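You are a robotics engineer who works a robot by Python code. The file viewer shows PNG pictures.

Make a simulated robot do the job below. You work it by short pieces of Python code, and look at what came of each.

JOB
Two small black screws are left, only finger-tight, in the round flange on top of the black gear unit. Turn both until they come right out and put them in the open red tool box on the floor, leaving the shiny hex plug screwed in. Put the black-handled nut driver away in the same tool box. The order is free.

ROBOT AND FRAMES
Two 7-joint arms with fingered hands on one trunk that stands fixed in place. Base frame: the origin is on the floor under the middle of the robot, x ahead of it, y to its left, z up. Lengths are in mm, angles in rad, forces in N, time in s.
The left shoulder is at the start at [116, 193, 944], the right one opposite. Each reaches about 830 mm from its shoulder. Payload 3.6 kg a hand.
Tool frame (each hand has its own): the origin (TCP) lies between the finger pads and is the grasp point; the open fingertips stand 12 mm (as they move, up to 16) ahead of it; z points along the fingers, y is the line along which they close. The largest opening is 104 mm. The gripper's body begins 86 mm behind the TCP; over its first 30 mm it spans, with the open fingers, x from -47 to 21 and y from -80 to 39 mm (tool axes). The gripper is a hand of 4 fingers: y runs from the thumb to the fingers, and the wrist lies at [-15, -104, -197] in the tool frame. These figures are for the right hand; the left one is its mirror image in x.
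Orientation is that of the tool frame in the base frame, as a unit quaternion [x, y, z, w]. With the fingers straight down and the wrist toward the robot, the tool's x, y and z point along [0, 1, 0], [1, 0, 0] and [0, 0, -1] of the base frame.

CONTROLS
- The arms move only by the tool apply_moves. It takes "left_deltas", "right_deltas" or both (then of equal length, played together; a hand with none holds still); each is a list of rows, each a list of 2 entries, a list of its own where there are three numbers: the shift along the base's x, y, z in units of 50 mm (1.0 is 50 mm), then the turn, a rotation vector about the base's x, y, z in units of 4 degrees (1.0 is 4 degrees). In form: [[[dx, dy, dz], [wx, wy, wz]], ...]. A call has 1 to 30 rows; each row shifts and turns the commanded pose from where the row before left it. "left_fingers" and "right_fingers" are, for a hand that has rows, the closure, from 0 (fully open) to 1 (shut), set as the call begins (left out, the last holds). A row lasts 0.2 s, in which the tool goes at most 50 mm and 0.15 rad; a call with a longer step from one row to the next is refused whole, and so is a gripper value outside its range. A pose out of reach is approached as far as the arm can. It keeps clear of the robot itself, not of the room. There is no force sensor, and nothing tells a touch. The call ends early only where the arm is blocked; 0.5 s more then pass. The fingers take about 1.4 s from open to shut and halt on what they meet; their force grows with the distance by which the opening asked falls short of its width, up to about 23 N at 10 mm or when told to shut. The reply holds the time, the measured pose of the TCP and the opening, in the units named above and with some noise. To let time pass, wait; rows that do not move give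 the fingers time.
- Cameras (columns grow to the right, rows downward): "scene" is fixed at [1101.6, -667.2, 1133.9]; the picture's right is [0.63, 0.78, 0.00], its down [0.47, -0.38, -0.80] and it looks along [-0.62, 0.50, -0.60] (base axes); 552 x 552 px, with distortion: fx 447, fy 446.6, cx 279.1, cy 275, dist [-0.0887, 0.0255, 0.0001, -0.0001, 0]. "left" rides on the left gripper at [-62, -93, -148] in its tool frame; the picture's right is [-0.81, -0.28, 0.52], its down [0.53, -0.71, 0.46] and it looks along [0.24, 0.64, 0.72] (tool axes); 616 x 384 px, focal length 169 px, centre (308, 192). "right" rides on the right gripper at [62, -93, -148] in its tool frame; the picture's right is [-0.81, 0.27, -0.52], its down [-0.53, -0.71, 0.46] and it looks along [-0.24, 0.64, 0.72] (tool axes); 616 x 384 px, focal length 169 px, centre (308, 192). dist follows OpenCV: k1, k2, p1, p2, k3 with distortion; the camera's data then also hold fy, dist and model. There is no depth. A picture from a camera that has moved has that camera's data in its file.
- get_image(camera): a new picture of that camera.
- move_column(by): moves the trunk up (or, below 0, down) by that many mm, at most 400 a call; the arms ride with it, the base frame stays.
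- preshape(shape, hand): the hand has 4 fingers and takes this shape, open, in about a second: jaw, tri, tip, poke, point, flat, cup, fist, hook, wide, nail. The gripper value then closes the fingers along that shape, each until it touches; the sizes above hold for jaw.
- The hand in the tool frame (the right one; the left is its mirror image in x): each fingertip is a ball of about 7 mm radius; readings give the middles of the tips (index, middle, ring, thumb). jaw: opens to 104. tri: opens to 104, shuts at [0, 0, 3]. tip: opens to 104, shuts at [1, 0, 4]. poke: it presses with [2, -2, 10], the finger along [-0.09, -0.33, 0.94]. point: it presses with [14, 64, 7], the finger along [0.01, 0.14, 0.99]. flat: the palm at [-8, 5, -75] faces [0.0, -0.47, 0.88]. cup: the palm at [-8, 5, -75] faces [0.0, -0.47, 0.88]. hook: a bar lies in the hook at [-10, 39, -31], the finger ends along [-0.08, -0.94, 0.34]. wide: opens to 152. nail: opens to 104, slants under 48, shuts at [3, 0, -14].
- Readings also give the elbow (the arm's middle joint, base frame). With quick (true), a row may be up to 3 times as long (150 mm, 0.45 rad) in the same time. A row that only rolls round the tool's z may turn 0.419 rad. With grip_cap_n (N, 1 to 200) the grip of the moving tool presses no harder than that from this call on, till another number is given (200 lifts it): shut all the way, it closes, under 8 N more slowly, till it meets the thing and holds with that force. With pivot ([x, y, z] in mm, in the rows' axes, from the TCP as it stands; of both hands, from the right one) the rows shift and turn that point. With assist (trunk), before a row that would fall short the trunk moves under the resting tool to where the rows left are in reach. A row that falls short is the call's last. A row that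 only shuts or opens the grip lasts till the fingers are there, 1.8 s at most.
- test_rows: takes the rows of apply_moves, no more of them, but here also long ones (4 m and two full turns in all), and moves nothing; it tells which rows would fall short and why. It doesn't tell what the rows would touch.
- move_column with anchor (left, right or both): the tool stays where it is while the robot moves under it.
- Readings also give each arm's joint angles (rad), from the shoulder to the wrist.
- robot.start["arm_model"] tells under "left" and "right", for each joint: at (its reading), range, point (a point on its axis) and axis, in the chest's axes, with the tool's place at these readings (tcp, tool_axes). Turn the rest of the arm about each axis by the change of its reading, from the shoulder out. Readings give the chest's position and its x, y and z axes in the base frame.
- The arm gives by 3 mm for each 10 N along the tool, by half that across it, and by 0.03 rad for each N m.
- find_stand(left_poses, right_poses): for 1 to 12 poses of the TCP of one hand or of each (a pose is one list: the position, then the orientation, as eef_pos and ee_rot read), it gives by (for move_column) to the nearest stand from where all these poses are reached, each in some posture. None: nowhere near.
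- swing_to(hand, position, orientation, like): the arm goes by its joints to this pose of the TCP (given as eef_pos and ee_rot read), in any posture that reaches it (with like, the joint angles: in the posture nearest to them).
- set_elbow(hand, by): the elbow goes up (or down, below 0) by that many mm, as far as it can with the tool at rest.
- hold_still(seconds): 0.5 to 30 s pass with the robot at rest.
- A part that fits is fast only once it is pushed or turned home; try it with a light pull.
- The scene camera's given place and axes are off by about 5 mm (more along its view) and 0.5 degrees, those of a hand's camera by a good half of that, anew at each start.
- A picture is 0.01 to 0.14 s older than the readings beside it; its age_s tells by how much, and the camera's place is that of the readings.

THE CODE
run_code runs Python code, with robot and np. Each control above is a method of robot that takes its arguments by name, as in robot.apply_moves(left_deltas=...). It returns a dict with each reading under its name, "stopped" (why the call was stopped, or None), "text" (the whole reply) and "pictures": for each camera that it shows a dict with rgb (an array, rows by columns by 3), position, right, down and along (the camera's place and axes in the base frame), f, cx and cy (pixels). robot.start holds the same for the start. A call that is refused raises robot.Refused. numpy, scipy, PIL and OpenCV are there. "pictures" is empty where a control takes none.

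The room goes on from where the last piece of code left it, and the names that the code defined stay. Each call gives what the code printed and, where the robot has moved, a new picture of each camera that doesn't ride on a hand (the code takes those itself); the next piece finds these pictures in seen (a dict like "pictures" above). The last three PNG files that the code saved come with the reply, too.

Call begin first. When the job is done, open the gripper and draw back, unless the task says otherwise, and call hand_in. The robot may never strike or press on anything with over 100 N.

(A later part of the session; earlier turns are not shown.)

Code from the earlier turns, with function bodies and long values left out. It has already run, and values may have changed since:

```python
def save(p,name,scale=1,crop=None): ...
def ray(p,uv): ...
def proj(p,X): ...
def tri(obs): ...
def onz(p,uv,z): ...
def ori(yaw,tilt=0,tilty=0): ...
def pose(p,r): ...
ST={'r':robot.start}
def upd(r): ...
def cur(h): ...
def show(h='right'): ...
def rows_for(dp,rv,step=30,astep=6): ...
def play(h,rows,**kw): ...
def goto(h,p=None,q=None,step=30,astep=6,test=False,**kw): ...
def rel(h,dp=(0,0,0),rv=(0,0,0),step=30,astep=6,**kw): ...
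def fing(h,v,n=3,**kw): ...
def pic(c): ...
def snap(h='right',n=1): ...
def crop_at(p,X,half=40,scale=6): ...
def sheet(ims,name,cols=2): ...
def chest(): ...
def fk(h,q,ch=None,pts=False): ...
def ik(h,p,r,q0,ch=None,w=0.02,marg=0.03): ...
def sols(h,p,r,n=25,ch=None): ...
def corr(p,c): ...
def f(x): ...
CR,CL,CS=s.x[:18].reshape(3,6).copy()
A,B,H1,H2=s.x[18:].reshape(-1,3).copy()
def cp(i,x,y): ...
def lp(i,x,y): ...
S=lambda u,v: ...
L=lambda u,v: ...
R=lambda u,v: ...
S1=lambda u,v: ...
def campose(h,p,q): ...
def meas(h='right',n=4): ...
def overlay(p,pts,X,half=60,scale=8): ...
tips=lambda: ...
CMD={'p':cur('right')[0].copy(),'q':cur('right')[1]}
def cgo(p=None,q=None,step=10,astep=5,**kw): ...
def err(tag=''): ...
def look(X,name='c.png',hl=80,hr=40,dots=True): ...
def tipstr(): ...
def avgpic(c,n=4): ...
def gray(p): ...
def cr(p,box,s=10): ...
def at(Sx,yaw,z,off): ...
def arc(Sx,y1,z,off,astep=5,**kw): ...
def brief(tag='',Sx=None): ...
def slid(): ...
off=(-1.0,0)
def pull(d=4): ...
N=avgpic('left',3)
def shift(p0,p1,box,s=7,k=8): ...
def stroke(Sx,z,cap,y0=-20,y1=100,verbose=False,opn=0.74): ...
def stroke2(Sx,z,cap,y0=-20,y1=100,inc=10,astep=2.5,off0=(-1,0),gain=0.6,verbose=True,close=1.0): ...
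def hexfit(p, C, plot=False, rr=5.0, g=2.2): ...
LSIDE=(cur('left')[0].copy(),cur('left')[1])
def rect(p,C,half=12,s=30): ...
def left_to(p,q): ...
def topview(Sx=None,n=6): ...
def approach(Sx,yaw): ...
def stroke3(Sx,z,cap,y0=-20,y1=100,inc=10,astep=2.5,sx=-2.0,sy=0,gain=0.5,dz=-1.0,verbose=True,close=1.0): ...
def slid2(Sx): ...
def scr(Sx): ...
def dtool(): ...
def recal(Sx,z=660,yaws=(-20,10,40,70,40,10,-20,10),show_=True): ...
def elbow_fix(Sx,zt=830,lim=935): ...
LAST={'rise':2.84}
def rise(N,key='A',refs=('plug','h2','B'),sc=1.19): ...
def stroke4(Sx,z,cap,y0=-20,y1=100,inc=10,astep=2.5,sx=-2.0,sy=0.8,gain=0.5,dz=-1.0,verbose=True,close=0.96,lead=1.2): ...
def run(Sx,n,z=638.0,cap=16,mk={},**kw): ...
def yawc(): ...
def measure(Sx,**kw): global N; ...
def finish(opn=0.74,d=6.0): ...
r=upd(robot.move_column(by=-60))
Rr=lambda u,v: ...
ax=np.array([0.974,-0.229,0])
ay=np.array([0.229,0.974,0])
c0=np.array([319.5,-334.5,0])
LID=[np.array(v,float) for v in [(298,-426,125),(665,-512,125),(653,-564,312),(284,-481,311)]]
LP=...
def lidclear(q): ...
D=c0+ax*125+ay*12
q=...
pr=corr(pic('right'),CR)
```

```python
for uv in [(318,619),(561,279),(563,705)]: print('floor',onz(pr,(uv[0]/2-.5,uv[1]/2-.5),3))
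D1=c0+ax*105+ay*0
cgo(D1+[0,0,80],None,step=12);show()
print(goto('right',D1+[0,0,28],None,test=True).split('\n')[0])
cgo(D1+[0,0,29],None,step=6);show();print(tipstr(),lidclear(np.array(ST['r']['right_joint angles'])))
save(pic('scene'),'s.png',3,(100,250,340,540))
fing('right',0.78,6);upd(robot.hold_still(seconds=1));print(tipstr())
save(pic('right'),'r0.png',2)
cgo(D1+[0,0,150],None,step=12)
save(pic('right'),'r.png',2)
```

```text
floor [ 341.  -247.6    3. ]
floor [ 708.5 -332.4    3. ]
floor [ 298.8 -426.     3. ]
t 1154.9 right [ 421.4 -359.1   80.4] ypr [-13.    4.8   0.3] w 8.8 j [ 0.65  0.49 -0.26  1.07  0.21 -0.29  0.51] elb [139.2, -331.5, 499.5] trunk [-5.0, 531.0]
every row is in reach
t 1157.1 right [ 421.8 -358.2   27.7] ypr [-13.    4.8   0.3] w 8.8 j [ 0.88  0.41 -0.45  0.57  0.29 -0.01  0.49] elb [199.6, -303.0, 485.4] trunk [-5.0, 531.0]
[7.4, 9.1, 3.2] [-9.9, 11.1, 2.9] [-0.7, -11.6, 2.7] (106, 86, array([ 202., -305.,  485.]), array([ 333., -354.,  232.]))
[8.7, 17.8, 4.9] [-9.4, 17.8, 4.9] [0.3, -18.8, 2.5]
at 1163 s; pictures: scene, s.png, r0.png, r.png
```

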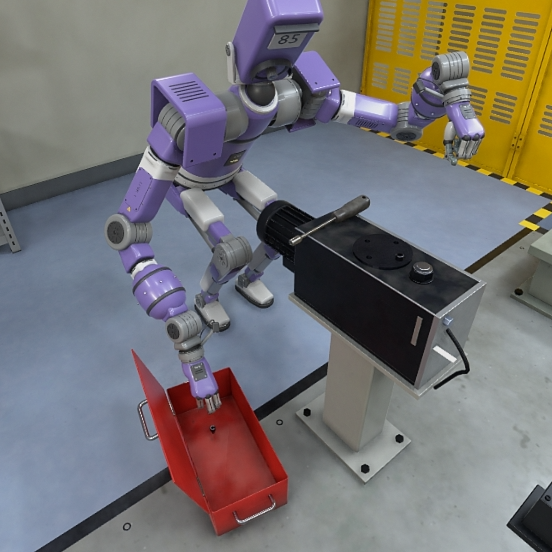

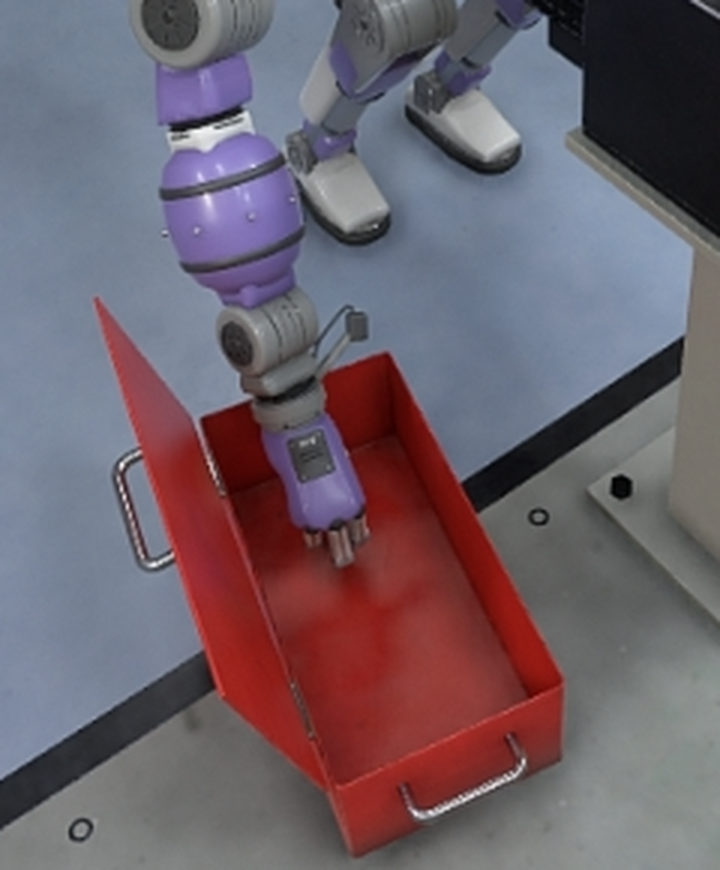

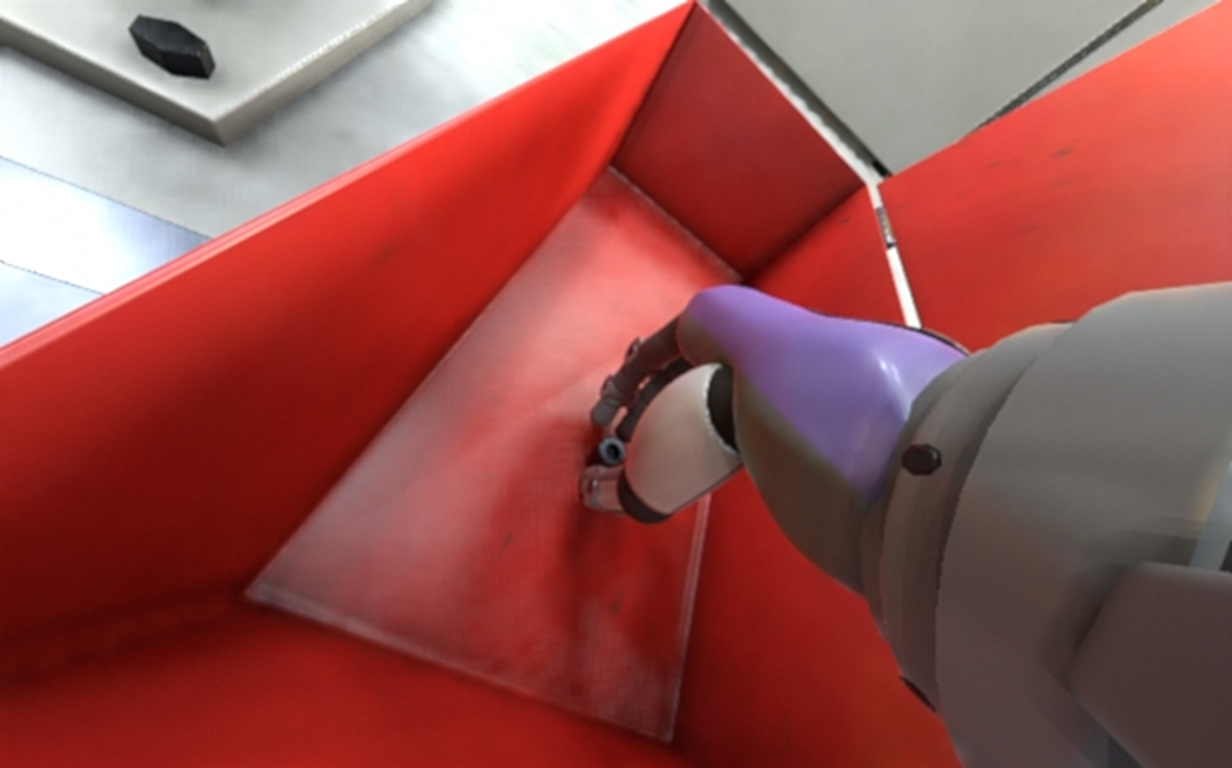

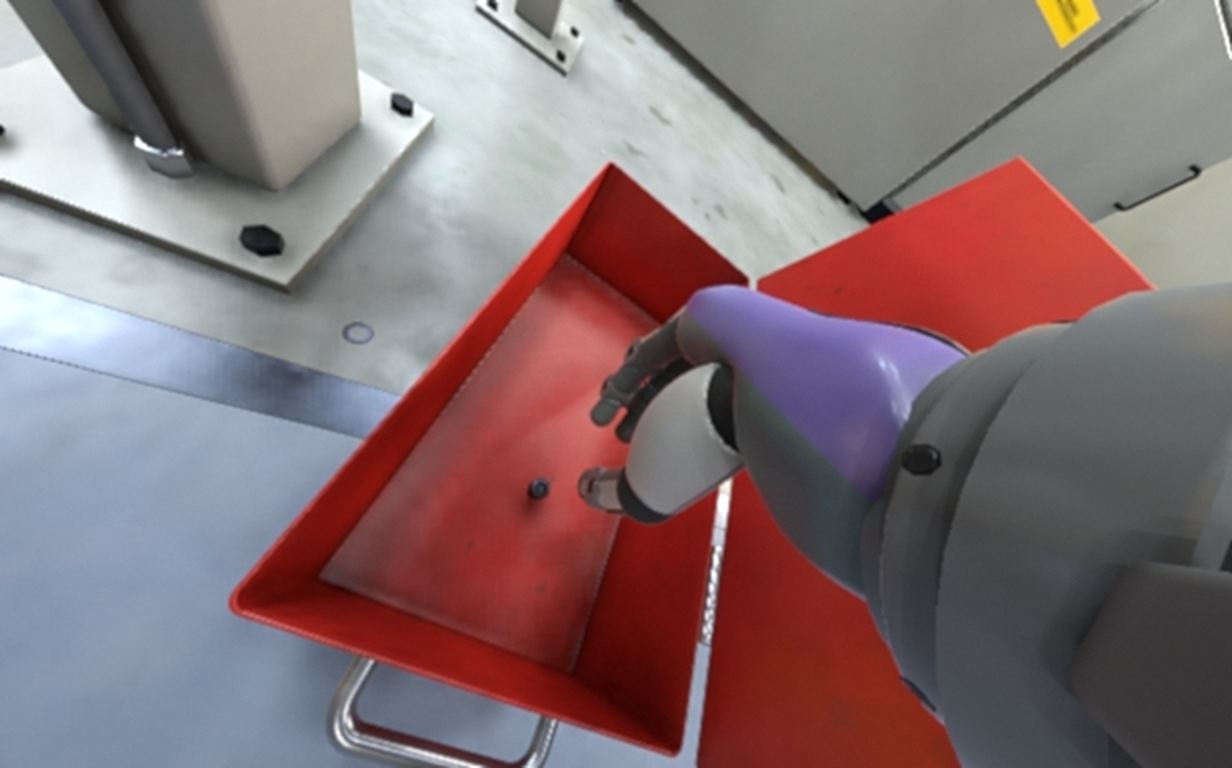

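```python
cgo(D+[0,0,300],None,step=25);cgo([540,-340,450],ori(-5),step=25);show()
upd(robot.move_column(by=70));show();CMD['p'],CMD['q']=cur('right')
cgo([620,-300,700],ori(5),step=25);show()
cgo([B[0],B[1],720],ori(20),step=25);show();show('left')
SX=B
for a in [-30,-40,-50,60,70,80,90]:
    rows=rows_for(np.array([0,0,-82.]),np.zeros(3))+rows_for(np.zeros(3),np.radians([0,0,a]))
    print(20+a,robot.test_rows(right_deltas=rows)['text'].split('\n')[0][:110])
```

```text
t 1166.8 right [ 542.2 -341.3  449.1] ypr [-4.6  0.   0. ] w 22.6 j [ 0.71  1.    0.01  2.14  0.67 -1.22  0.58] elb [170.6, -455.2, 604.3] trunk [-5.0, 531.0]
t 1168.2 right [ 539.7 -338.6  517.9] ypr [-4.8  0.   0. ] w 22.6 j [ 0.78  0.99 -0.02  2.12  0.7  -1.27  0.57] elb [168.7, -455.0, 660.1] trunk [-75.0, 461.0]
t 1170.4 right [ 620.6 -300.5  702. ] ypr [ 4.8 -0.1  0.4] w 22.6 j [ 1.64  0.87 -0.3   1.9   0.95 -1.71  0.39] elb [319.3, -422.6, 714.8] trunk [-75.0, 461.0]
t 1173.1 right [705.  -46.  720.8] ypr [19.8 -0.3  0. ] w 22.6 j [ 2.01  0.26 -0.68  1.49  0.72 -1.68  0.39] elb [442.6, -253.3, 742.0] trunk [-75.0, 461.0]
t 1173.1 left [597.8 280.  767.4] ypr [-20.   -0.1   0.1] w 0.0 j [ 1.84  0.9  -0.34  1.87  1.2  -1.78  0.23] elb [335.5, 430.8, 752.9] trunk [-75.0, 461.0]
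-10 every row is in reach
-20 every row is in reach
-30 every row is in reach
80 every row is in reach
90 every row is in reach
100 every row is in reach
110 right hand would fall short: row 18 (row 18: the arm is stretched; short by 1.0 mm and 0.052 rad; the last pos
at 1173 s; pictures: scene
```

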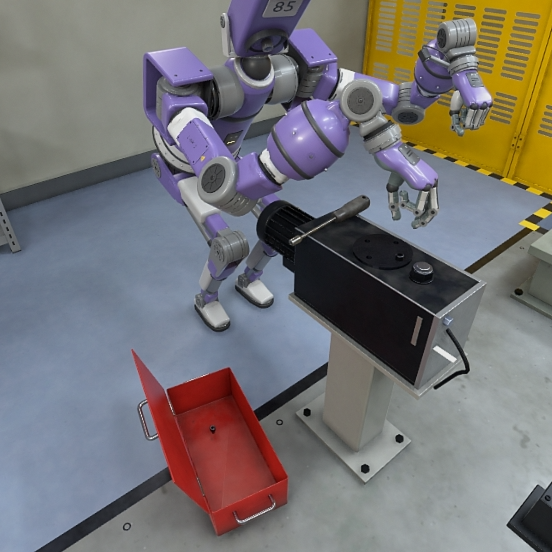

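```python
upd(robot.set_elbow(hand='right',by=70));show()
left_to(LSIDE[0]+[0,50,50],LSIDE[1]);left_to(LSIDE[0]+[0,-5,0],LSIDE[1]);upd(robot.hold_still(seconds=0.5));show('left')
CMD['p'],CMD['q']=cur('right')
print(recal(B,z=675))
arc(B,10,685,off,astep=8);REF1=avgpic('left',8);print(proj(REF1,B),proj(REF1,B+[0,0,1])-proj(REF1,B),proj(REF1,H2),proj(REF1,A*[1,1,0]+[0,0,625]))
save(REF1,'l.png',2)
fing('right',0.78,3)
arc(B,0,655,(-2,0.8));cgo(*at(B,0,644,(-2,0.8)),step=3);brief()
_=look(B+[15,0,5],hl=50,hr=50)
```

```text
t 1174.3 right [705.1 -46.1 720.9] ypr [19.8 -0.2 -0. ] w 22.6 j [ 2.27  0.45 -1.13  1.49  1.06 -1.42  0.6 ] elb [440.7, -304.3, 814.9] trunk [-75.0, 461.0]
t 1178.3 left [798.6  90.2 605.2] ypr [-29.8 -25.  -24.8] w 0.0 j [ 1.78  0.26 -0.31  0.86  1.32 -1.03 -0.59] elb [415.1, 261.7, 685.1] trunk [-75.0, 461.0]
[[ 0.2 -1.1 -0.2 -0.8 -0.7 -0.2 -0.7 -1.4]
 [-1.4 -1.6 -1.7 -2.2 -2.1 -0.5 -2.1 -1.4]
 [-0.8  0.6  1.  -0.3  0.9 -0.4  0.3  0. ]] [0.11 0.12 0.04]
[-0.6 -1.6  0.2]
[453.24279814 160.00320658] [ 0.11532399 -0.90725913] [515.47060923 156.71528644] [505.9159622  192.11153147]
 yaw 0.3 z 643.3 scr [-2.   0.9] dtool [-0.1 -0.1  0.7] w 22.6 [8.7, 17.8, 4.9] [-9.4, 17.8, 4.9] [0.3, -18.8, 2.5]
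at 1192 s; pictures: scene, l.png, c.png
```

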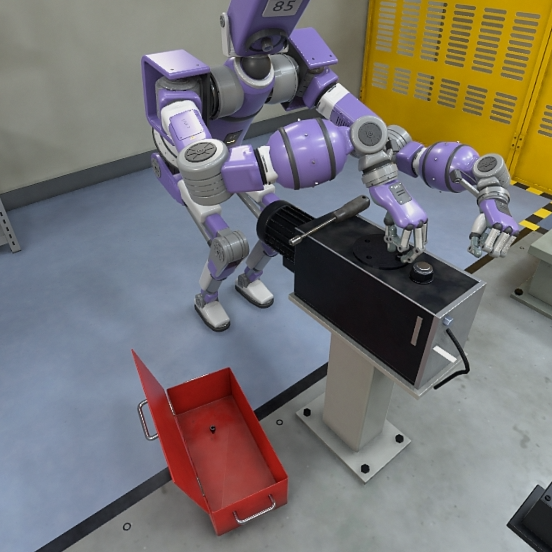

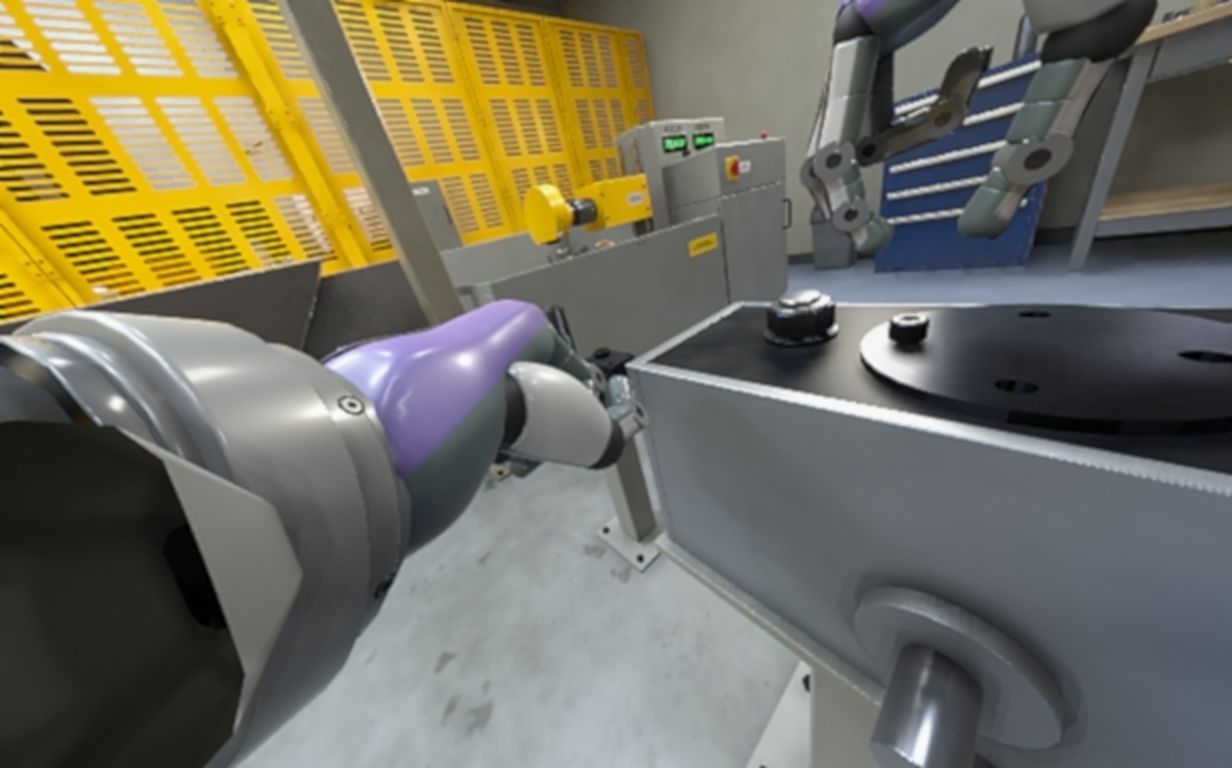

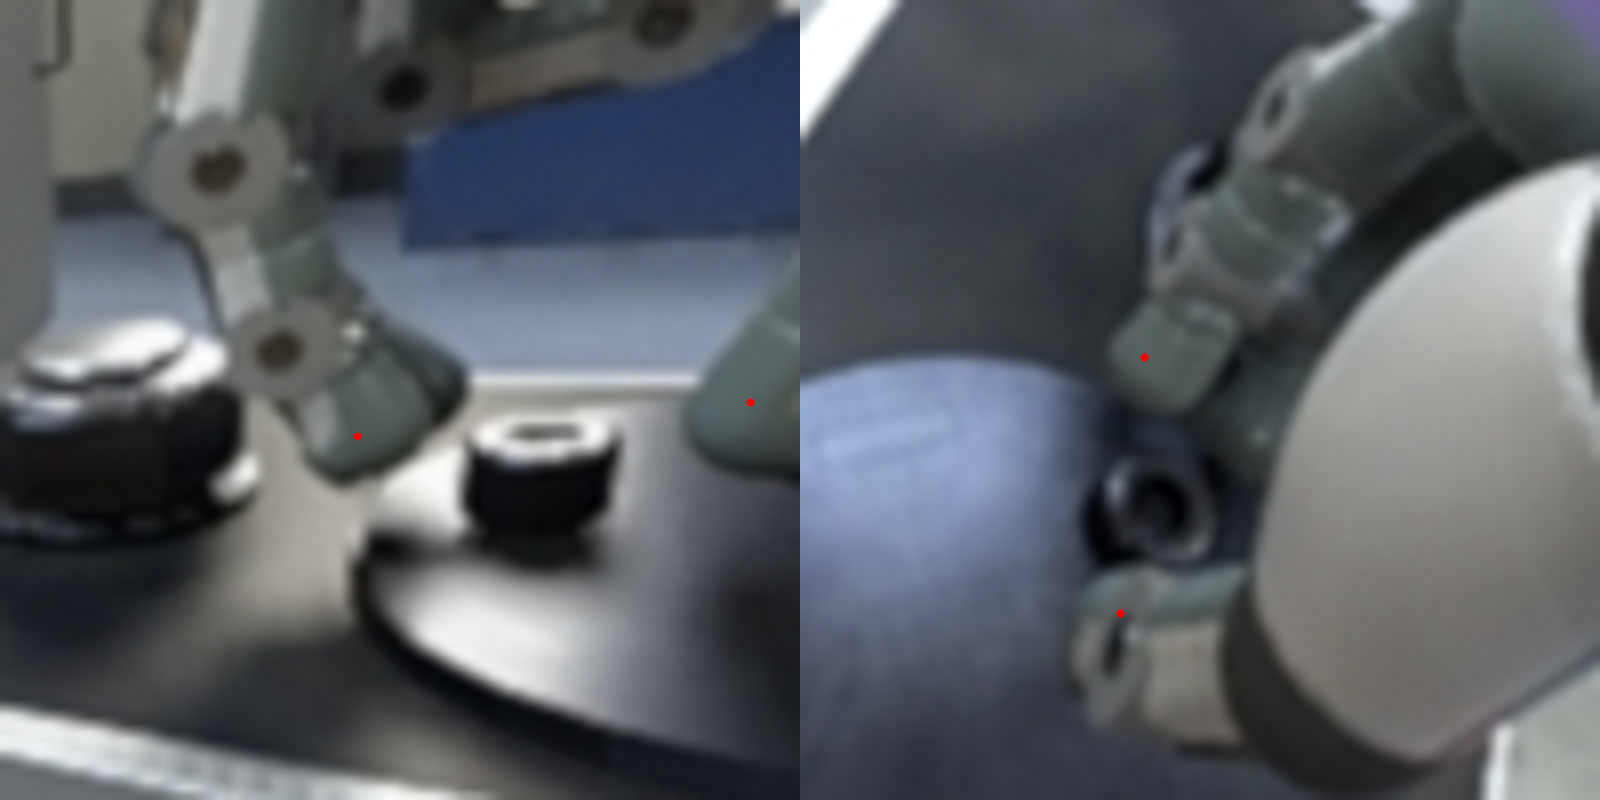

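```python
boxes=dict(B=(443,155,466,167),h2=(505,153,530,162),plug=(382,143,412,160),hA=(494,187,522,199))
MK=dict(key='B',refs=('plug','h2','hA'),sc=0.91)
OPN=0.78
def rise(N,key='B',refs=(),sc=1.19):
    a,v=shift(REF1,N,boxes[key],s=16,k=6);b=np.mean([shift(REF1,N,boxes[k])[0] for k in refs],0)
    return round(float(-(a-b)[1]/sc),2),v
def run(Sx,n,z=638.0,cap=16,mk={},stop_at=99,**kw):
    res=None
    for i in range(n):
        elbow_fix(Sx,zt=810,lim=905)
        zz=z+max(0,LAST['rise']-3.0)
        s_=stroke4(Sx,zz,cap,**kw);print(s_);brief('end')
        if s_[0]!='ok' and np.linalg.norm(dtool()[:2])>2.6: fing('right',OPN,4);res='ok'
        elif LAST['rise']<5: cgo(CMD['p']+[0,0,1]);fing('right',OPN,4);res='ok'
        else: res=finish(OPN)
        if res=='free': print('FREE?');break
        m=measure(Sx,**mk);print('rise',m)
        if m[1]<0.8 or abs(m[0]-LAST['rise'])>1: print('odd');break
        LAST['rise']=m[0]
        if m[0]>stop_at: break
    if res=='free': look(Sx)
    else: sheet([cr(p,(375,130,495,190),8) for p in (REF1,N)],'c.png',1)
LAST['rise']=0
arc(B,0,655,(-2,0.8))
run(B,3,z=637.8,mk=MK,verbose=False,inc=11,y0=-10,y1=100)
```

```text
closed yaw -10.0 z 637.6 scr [-1.8  0.4] dtool [-0.2  0.4  0.2] w 7.7 [9.3, 9.7, 4.1] [-9.1, 9.3, 4.0] [-0.2, -11.3, 3.7]
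    [(-1.5, 1.2), (0.1, -0.1), (0.1, 1.3), (-3.0, -0.1), (-2.6, 1.5), (-0.6, -2.7), (0.2, 0.2), (-0.7, 0.0), (-0.7, 1.0), (-2.4, 0.4)]
('ok', 110)
end yaw 99.6 z 638.7 scr [-2.4 -0.6] dtool [-1.6  1.4 -1.9] w 8.1 [8.8, 8.3, 2.6] [-9.5, 11.4, 3.8] [0.4, -11.8, 3.3]
   offs [-0.2 -1.  -0.2] rise (0.04, 1.0)
closed yaw -10.1 z 637.1 scr [-2.5  2.2] dtool [ 0.5 -1.3  0.7] w 9.8 [9.1, 10.3, 3.1] [-9.0, 10.9, 3.0] [0.0, -11.8, 1.9]
    [(-2.8, 0.5), (-2.1, 3.0), (-2.0, 2.2), (-2.1, 2.2), (-1.9, 2.2), (-1.7, 1.1), (-1.4, 1.1), (-1.3, 0.3), (-1.5, 0.3), (-1.5, -1.1)]
('ok', 110)
end yaw 99.4 z 638.6 scr [-1.5 -0.3] dtool [-2.3  1.2 -1.8] w 10.3 [8.8, 9.2, 3.3] [-8.7, 12.3, 3.5] [-1.1, -11.0, 1.7]
   offs [ 0.5  0.8 -0.4] rise (0.52, 0.99)
closed yaw -10.1 z 637.3 scr [-2.1  2.1] dtool [ 0.1 -1.3  0.5] w 10.3 [8.8, 11.5, 3.2] [-9.8, 11.3, 3.5] [-0.2, -10.7, 3.1]
    [(-2.6, 0.8), (-1.2, 1.9), (-0.9, -1.4), (0.9, -1.8)]
('slid', 44)
end yaw 33.4 z 637.5 scr [0.9 1.1] dtool [-4.8 -0.2 -0.7] w 10.1 [9.2, 11.8, 3.0] [-10.1, 10.1, 3.2] [-1.8, -10.7, 1.9]
   offs [-0.2 -0.1  0.3] rise (0.55, 0.99)
at 1264 s; pictures: scene, c.png
```

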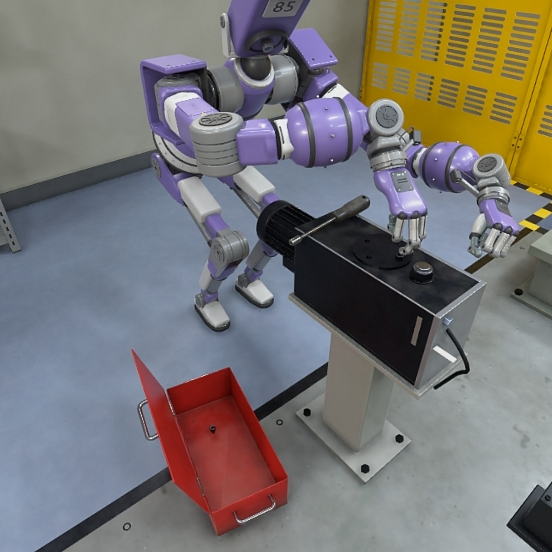

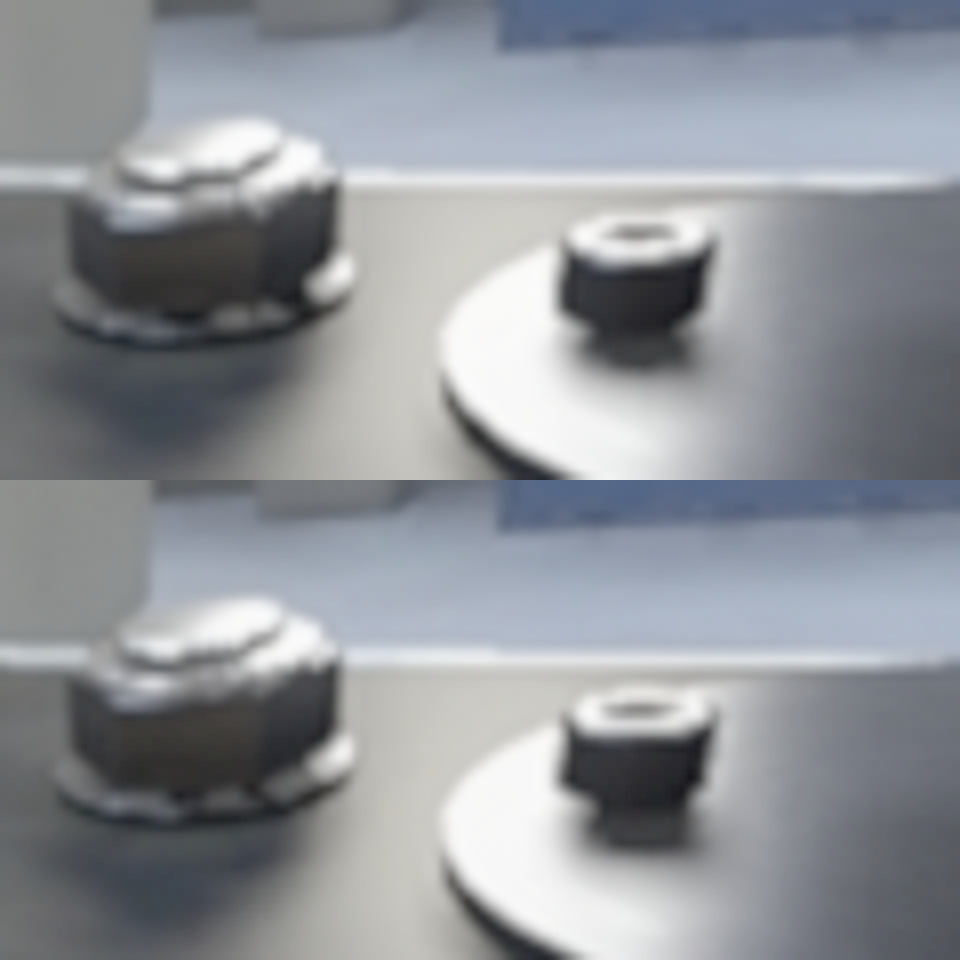

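```python
def run(Sx,n,z=638.0,cap=16,mk={},**kw):
    res=None
    for i in range(n):
        elbow_fix(Sx,zt=810,lim=905)
        zz=z+max(0,LAST['rise']-3.0)
        s_=stroke4(Sx,zz,cap,**kw);print(s_,'lat',dtool().round(1))
        if s_[0]!='ok' and np.linalg.norm(dtool()[:2])>2.6: fing('right',OPN,4);res='ok'
        else: res=finish(OPN)
        if res=='free': print('FREE?');break
        m=measure(Sx,**mk);print('rise',m)
        if m[1]<0.75 or abs(m[0]-LAST['rise'])>1: print('odd');break
        LAST['rise']=m[0]
    if res=='free': look(Sx,hl=50)
    else: sheet([cr(p,(375,130,495,190),8) for p in (REF1,N)],'c.png',1)
run(B,8,z=637.8,mk=MK,verbose=False,inc=13.75,y0=-10,y1=100,sy=1.5)
```

```text
closed yaw -9.8 z 637.8 scr [-1.4  1.4] dtool [ 0.2 -0.1  0. ] w 9.8 [9.2, 10.2, 4.3] [-8.7, 10.9, 2.5] [-0.3, -12.5, 2.9]
    [(-1.7, 2.3), (-1.7, 3.4), (-2.7, 0.5), (-2.9, 0.5), (-2.0, 0.5), (-1.1, 0.0), (-1.0, 0.0), (-3.1, -0.1)]
('ok', 110) lat [-0.5  1.1 -0.4]
   pull dz 1.7 w 10.2 lat 1.2
   offs [ 0.3  1.3 -0.2] rise (0.84, 0.99)
closed yaw -10.2 z 638.0 scr [-1.1  2.2] dtool [-1.  -0.  -0.2] w 11.8 [8.7, 13.1, 3.0] [-8.5, 12.3, 2.8] [-0.2, -11.0, 2.9]
    [(-1.3, 1.8), (-1.8, 2.9), (-2.1, 0.5), (-2.6, -0.1), (-1.9, -0.5), (-1.9, -0.8), (-2.6, -1.5), (-2.0, -1.5)]
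('ok', 110) lat [-1.1  2.  -1. ]
   pull dz 1.3 w 11.3 lat 2.3
   offs [ 0.6  0.5 -0.9] rise (1.17, 0.99)
closed yaw -10.1 z 637.2 scr [-1.8  1. ] dtool [-0.2  0.5  0.6] w 10.9 [8.5, 12.9, 4.4] [-9.5, 11.1, 2.7] [0.3, -11.5, 2.3]
    [(-1.0, 2.0), (-0.2, 2.0), (-0.1, -0.5), (-0.3, -0.5), (0.5, -0.2)]
('slid', 68.75) lat [-4.5 -0.2  0.1]
   offs [ 0.3 -0.4 -0.3] rise (1.31, 0.99)
closed yaw -10.4 z 637.7 scr [-2.1  1.9] dtool [ 0.2 -0.4  0.1] w 9.8 [8.4, 10.1, 3.7] [-9.3, 9.9, 3.5] [0.2, -11.4, 2.1]
    [(-3.0, 2.7), (-1.2, 0.2), (-2.0, 0.2), (-1.8, 2.0), (-1.7, 0.1), (-1.7, -1.4), (-1.3, -1.4), (-0.8, 0.1)]
('ok', 110) lat [-3.   1.5 -1.1]
   pull dz -0.2 w 9.6 lat 3.4
   offs [ 0.4  0.5 -0.2] rise (1.63, 0.98)
closed yaw -10.3 z 638.4 scr [-1.5  1.5] dtool [-0.5  0.  -0.6] w 11.2 [8.0, 11.6, 3.6] [-8.8, 11.4, 2.8] [-0.2, -11.3, 0.8]
    [(-2.0, 0.4), (-1.9, 0.4), (-3.3, 1.4), (-3.4, 0.4), (-2.1, 0.4), (-2.1, -1.4), (-2.3, -1.4), (-1.3, 0.6)]
('ok', 110) lat [-0.4  0.4 -0.3]
   pull dz 1.2 w 10.6 lat 0.5
   offs [ 0.4 -0.5 -0.8] rise (1.88, 0.99)
elbow, recal [-0.4 -0.4  0.5]
closed yaw -9.8 z 638.0 scr [-1.7  1.5] dtool [ 0.2 -0.3 -0.2] w 10.3 [9.2, 10.3, 3.9] [-8.6, 10.6, 3.4] [0.5, -12.8, 2.5]
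    [(-1.7, 2.6), (-0.9, 2.2), (-1.6, 2.2), (-1.7, 2.2), (-1.3, -0.2), (-1.4, -0.2), (-0.7, 0.6), (-0.7, -0.5)]
('ok', 110) lat [-3.2  0.6 -0.5]
   pull dz 1.3 w 10.1 lat 3.3
   offs [ 0.  -0.9 -0.1] rise (2.21, 0.99)
closed yaw -10.0 z 638.0 scr [-2.1  0.9] dtool [ 0.9  1.5 -0.2] w 9.1 [8.7, 11.4, 4.5] [-10.5, 10.3, 2.9] [-1.4, -11.9, 2.5]
    [(-2.7, 1.1), (-0.5, 0.9), (-1.2, 0.7), (-1.3, 0.7), (-1.8, 0.7), (-0.6, -0.3), (-0.6, -0.3), (-0.5, -0.3)]
('ok', 110) lat [-3.4  0.3 -1.7]
   pull dz 1.5 w 9.4 lat 3.4
   offs [ 1.  -1.3 -0.8] rise (2.52, 0.98)
closed yaw -10.1 z 637.4 scr [-1.8  1.8] dtool [-0.2 -0.3  0.4] w 10.1 [9.0, 11.2, 4.1] [-9.4, 9.3, 3.4] [-0.2, -12.0, 2.4]
    [(-2.4, 0.7), (-0.5, 0.7), (-2.0, -0.3), (-0.6, -2.1), (1.2, 1.4)]
('slid', 68.75) lat [-5.2 -0.9 -1.1]
   offs [0.4 0.2 0.4] rise (2.54, 0.98)
at 1484 s; pictures: scene, c.png
```

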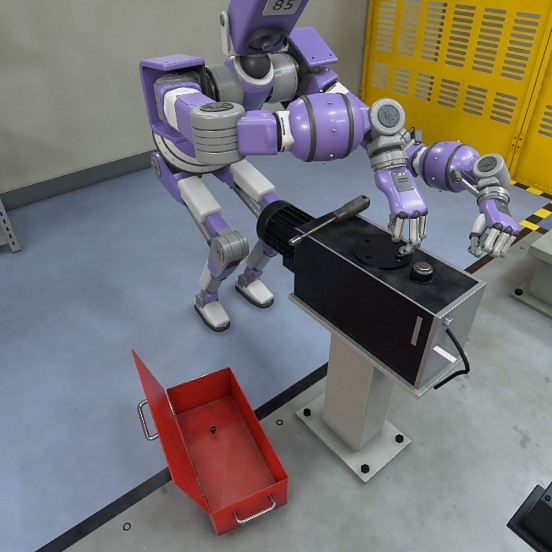

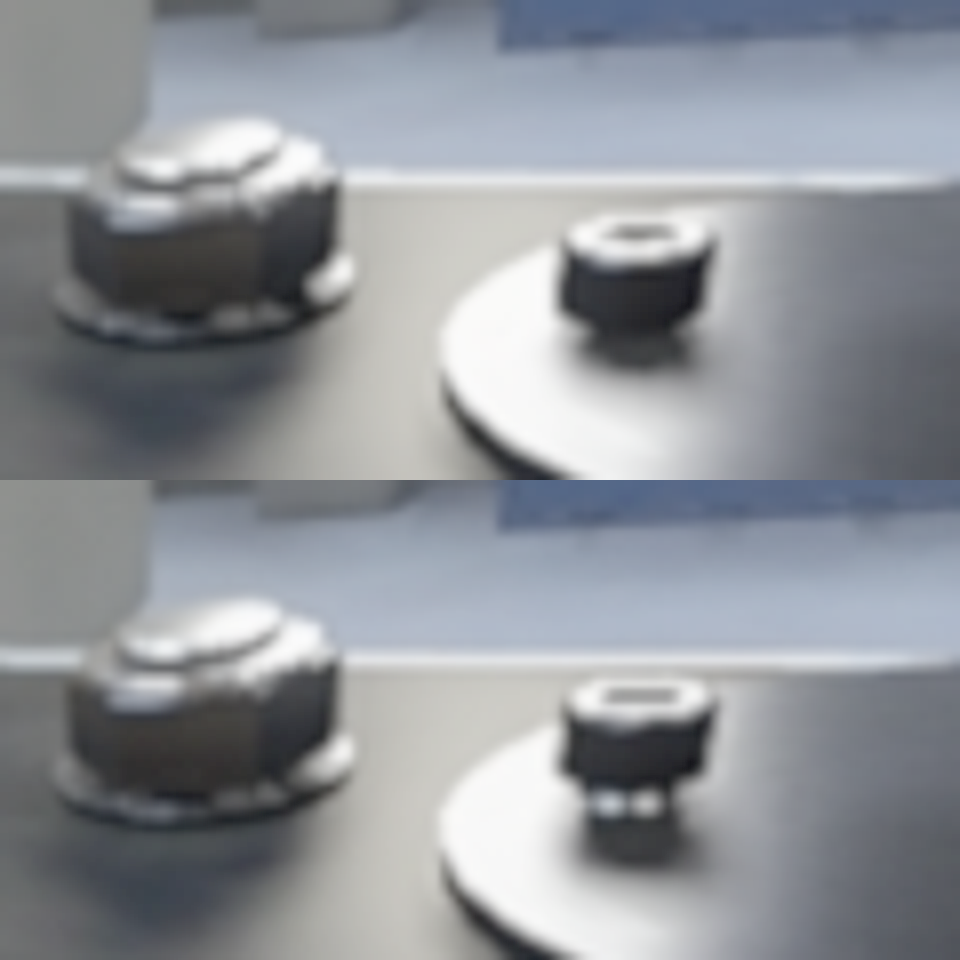

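```python
run(B,10,z=637.6,mk=MK,verbose=False,inc=15,y0=-20,y1=100,sy=1.2)
```

```text
closed yaw -20.1 z 638.7 scr [-1.7  1.2] dtool [-0.3 -0.  -1.1] w 7.1 [9.1, 9.9, 3.9] [-8.7, 10.2, 3.6] [-0.8, -12.0, 2.4]
    [(-1.5, 2.4), (-0.2, -1.7), (-1.1, -1.7), (-1.6, 0.8), (0.6, -0.1)]
('slid', 75) lat [-4.6  0.3 -2.1]
   offs [ 0.5 -0.9 -0.9] rise (2.53, 0.98)
closed yaw -20.1 z 636.7 scr [-1.6  1.9] dtool [-0.4 -0.7  0.9] w 11.3 [8.9, 11.1, 3.0] [-7.9, 10.8, 3.3] [-0.1, -11.1, 2.3]
    [(-2.0, 1.7), (-2.6, 2.3), (-3.2, 0.4), (-3.4, 0.1), (-2.5, 0.0), (-2.1, 0.0), (-0.7, -1.8), (-1.2, -1.8)]
('ok', 120) lat [-0.7 -0.2 -1. ]
   pull dz -0.4 w 11.6 lat 0.7
   offs [-0.1  0.1 -0.3] rise (2.99, 0.98)
closed yaw -20.1 z 636.7 scr [-1.5  1.1] dtool [-0.5  0.2  0.9] w 11.5 [9.4, 10.6, 3.1] [-9.2, 10.7, 2.7] [-0.4, -12.3, 2.2]
    [(-1.6, 2.6), (-0.6, -0.3), (0.2, -1.0), (0.6, -1.0)]
('slid', 60) lat [-4.6  1.1 -0.6]
   offs [ 0.3 -0.5  0.5] rise (3.05, 0.98)
closed yaw -20.1 z 637.5 scr [-1.6  2.3] dtool [-0.9 -0.9  0.2] w 11.7 [8.5, 11.2, 4.5] [-9.1, 10.1, 3.0] [1.8, -11.8, 2.0]
    [(-1.9, 2.5), (-1.5, 0.5), (-0.6, -2.6), (-0.7, -0.4), (0.0, 1.6), (2.2, -2.4)]
('slid', 90) lat [-6.2  0.7 -1.3]
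   offs [ 0.6 -0.4 -0.8] rise (3.09, 0.98)
elbow, recal [ 0.2 -0.5  0.5]
closed yaw -20.0 z 639.5 scr [-3.5 -0.3] dtool [ 1.5  1.5 -1.8] w 8.0 [8.7, 8.9, 4.2] [-8.8, 10.5, 4.0] [0.5, -12.4, 2.3]
    [(-3.2, 2.4), (-2.0, 2.4), (-2.1, -1.5), (-1.5, 0.5), (-0.4, -4.0), (-0.1, -1.1), (0.4, 0.1)]
('slid', 105) lat [-4.4  1.9 -1.2]
   offs [ 0.3  0.8 -1.1] rise (3.19, 0.98)
closed yaw -20.2 z 638.3 scr [-1.7  0.9] dtool [-0.2  0.2 -0.5] w 10.0 [8.3, 8.9, 1.7] [-9.4, 11.1, 3.2] [-0.1, -11.7, 2.4]
    [(-1.8, 1.5), (-2.6, 2.4), (-1.8, 1.8), (-0.4, -10.7)]
('slid', 60) lat [-2.7  1.5 -2. ]
   offs [0.8 0.2 0.2] rise (3.43, 0.98)
closed yaw -19.8 z 637.3 scr [-2.1  1.4] dtool [ 0.1 -0.2  0.7] w 8.6 [10.0, 10.0, 3.4] [-9.5, 9.0, 2.6] [0.5, -11.7, 3.2]
    [(-2.4, 0.9), (-1.7, 1.5), (-1.6, -1.8), (-2.5, -1.4), (-0.4, 0.5), (0.5, -0.5)]
('slid', 90) lat [-4.4  1.6 -1.3]
   offs [ 0.6 -0.3 -0.4] rise (3.62, 0.97)
closed yaw -20.1 z 639.2 scr [-2.2  2.3] dtool [ 0.2 -1.1 -1. ] w 8.0 [9.1, 9.7, 4.0] [-8.7, 11.2, 3.6] [0.5, -12.3, 2.2]
    [(-2.6, 1.3), (-3.2, 0.8), (-2.6, 1.9), (-1.9, 1.0), (-3.2, 1.0), (-2.2, -0.8), (-0.3, 0.4), (-0.0, 0.4)]
('ok', 120) lat [-2.2  0.3 -1.1]
   pull dz 0.2 w 9.5 lat 2.2
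   offs [ 0.7 -1.2 -0.3] rise (3.82, 0.97)
closed yaw -19.8 z 638.9 scr [-1.5  2.5] dtool [-0.5 -1.3 -0.5] w 9.8 [7.5, 10.3, 4.8] [-10.5, 11.5, 2.9] [0.4, -12.0, 2.0]
    [(-2.8, 1.7), (-1.8, 2.4), (-2.7, 1.2), (-2.3, 1.2), (-0.4, -3.7), (0.2, -0.9), (-0.1, 1.4), (0.3, 1.4)]
('ok', 120) lat [-4.3  1.  -0.2]
   pull dz 1.2 w 9.2 lat 4.4
   offs [-0.9  0.3 -0.9] rise (4.05, 0.97)
closed yaw -20.0 z 638.5 scr [-2.   1.8] dtool [-0.  -0.6  0.1] w 10.8 [9.4, 9.1, 2.6] [-9.1, 9.7, 3.3] [0.3, -12.1, 2.1]
    [(-2.1, -0.2), (-3.8, 2.3), (-1.6, 2.3), (-3.2, -0.9), (-0.4, -5.9)]
('slid', 75) lat [-1.5  1.8 -0.1]
   pull dz 0.6 w 9.7 lat 2.3
   offs [ 0.7  0.4 -0.5] rise (4.15, 0.98)
at 1727 s; pictures: scene, c.png
```

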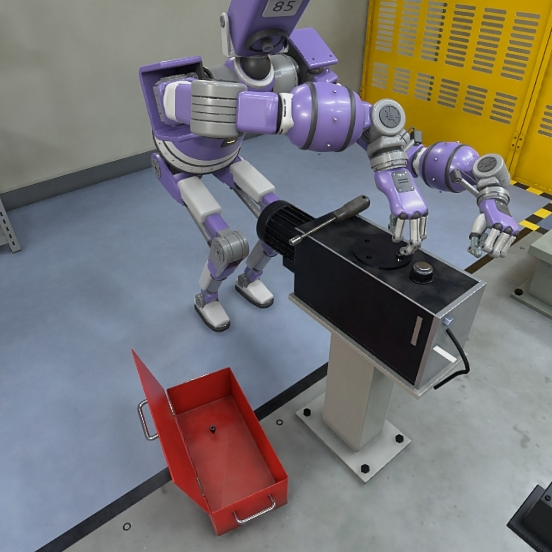

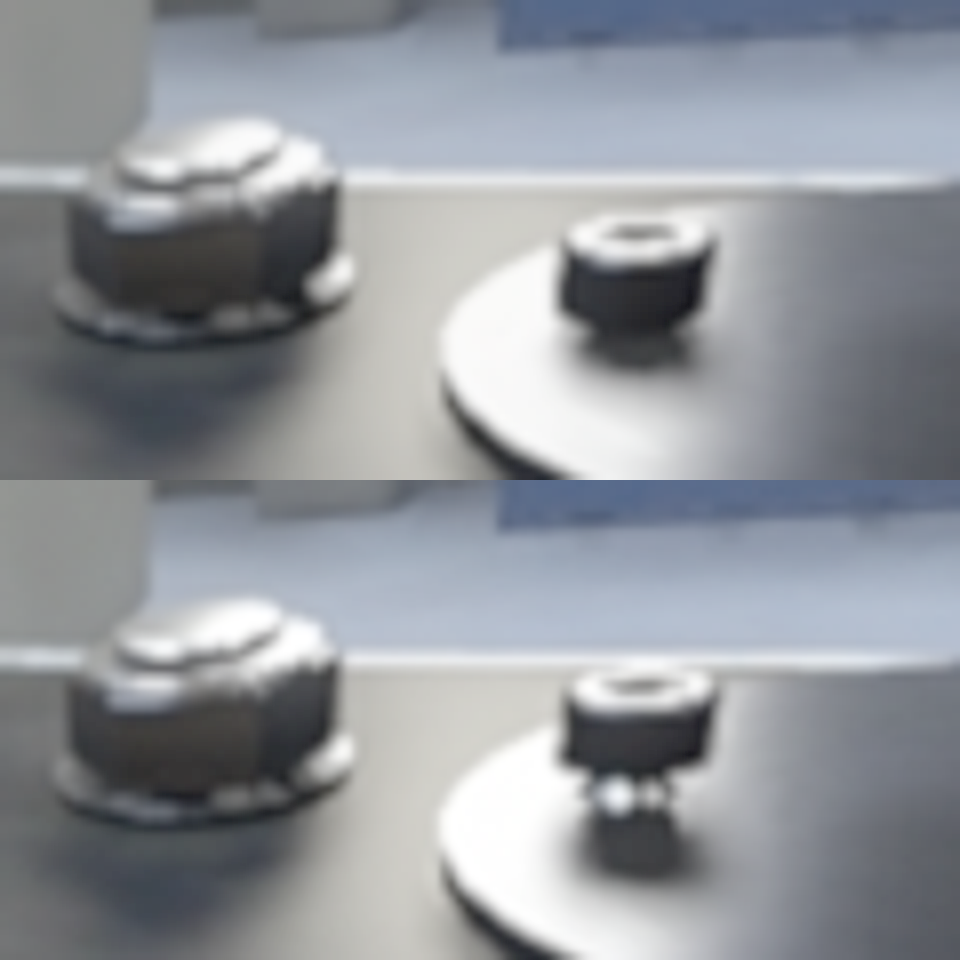

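```python
OPN=0.74;fing('right',OPN,4)
run(B,6,z=637.3,mk=MK,verbose=False,inc=15,y0=-20,y1=100,sy=1.0,sx=-2.3)
```

```text
closed yaw -19.8 z 637.3 scr [-2.8  2.6] dtool [ 0.5 -1.6  1.2] w 9.7 [9.1, 10.7, 4.6] [-9.5, 10.9, 2.5] [0.3, -13.3, 4.0]
    [(-2.4, 1.4), (-2.6, 0.8), (-2.7, -0.3), (-2.1, -0.4), (-2.8, -0.4), (-2.5, -0.4), (-1.0, -2.0), (-0.7, -2.0)]
('ok', 120) lat [-2.8  1.5 -0.1]
   pull dz 3.7 w 9.3 lat 3.2
FREE?
at 1747 s; pictures: scene, c.png
```

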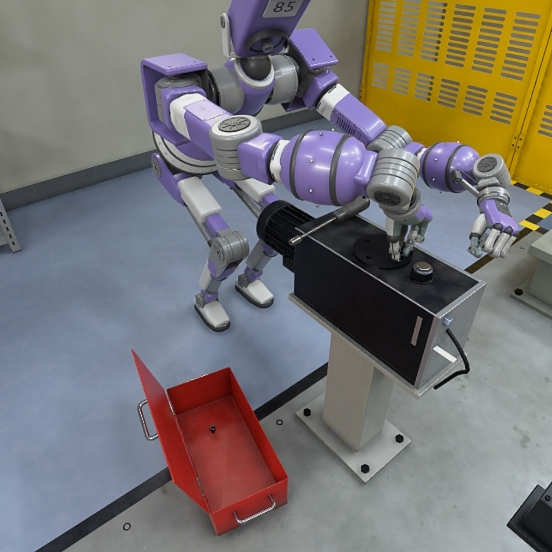

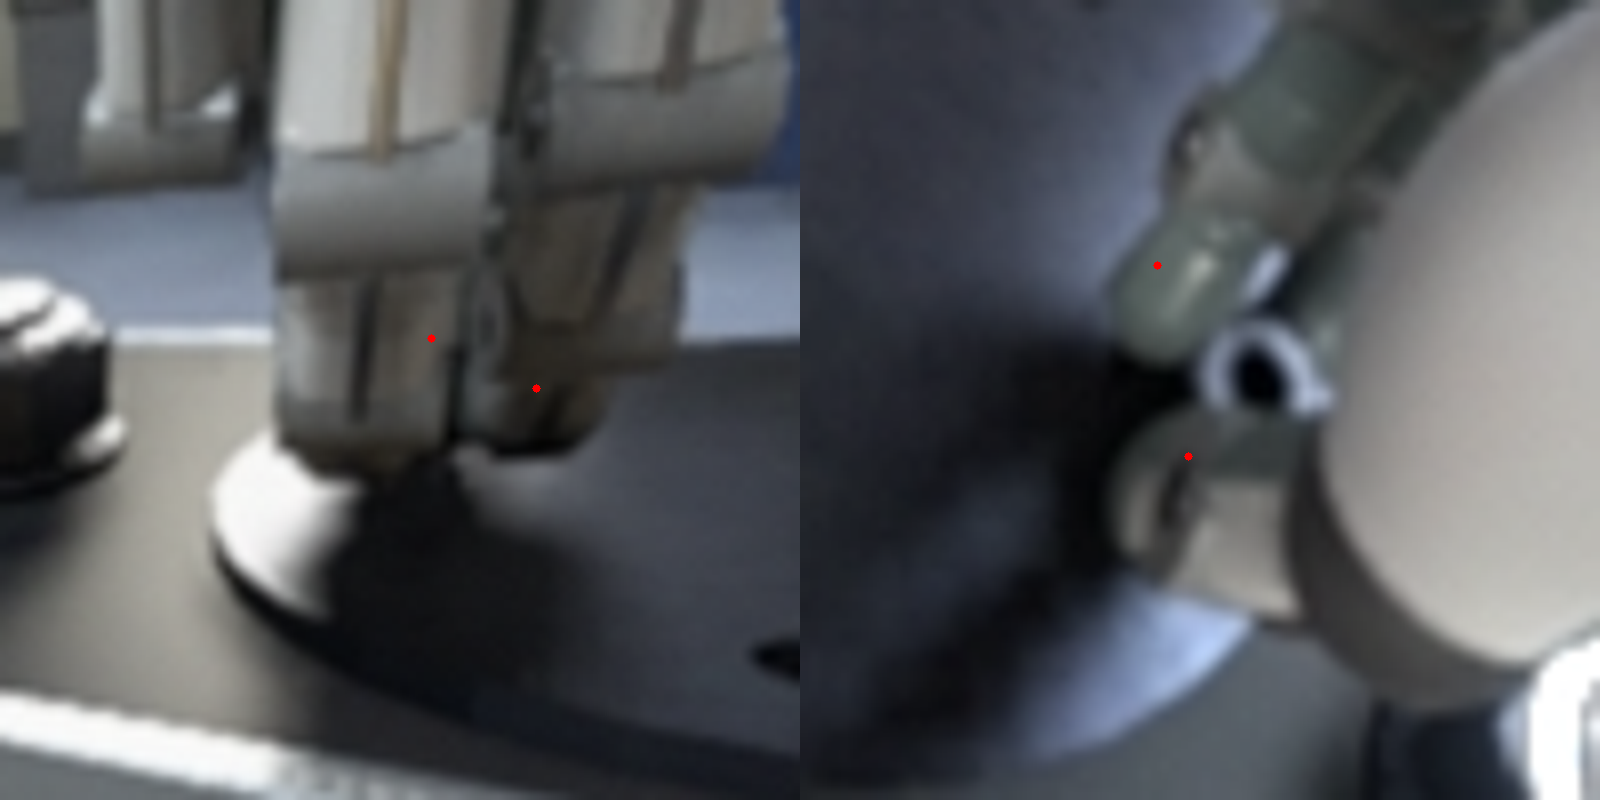

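```python
brief();cgo(CMD['p']+[0,0,2],None,step=1);upd(robot.hold_still(seconds=0.5));brief()
_=look(B,hl=50)
```

```text
yaw 99.8 z 641.3 scr [-4.3 -2.3] dtool [0.9 3.3 2.1] w 9.3 [8.1, 6.5, 2.5] [-9.0, 12.4, 4.2] [-2.1, -11.7, 1.6]
 yaw 99.9 z 643.2 scr [-3.3 -0.1] dtool [-0.2  1.1  2.3] w 7.5 [8.1, 7.7, 2.9] [-7.8, 12.8, 5.8] [-1.1, -12.2, 3.8]
at 1749 s; pictures: scene, c.png
```

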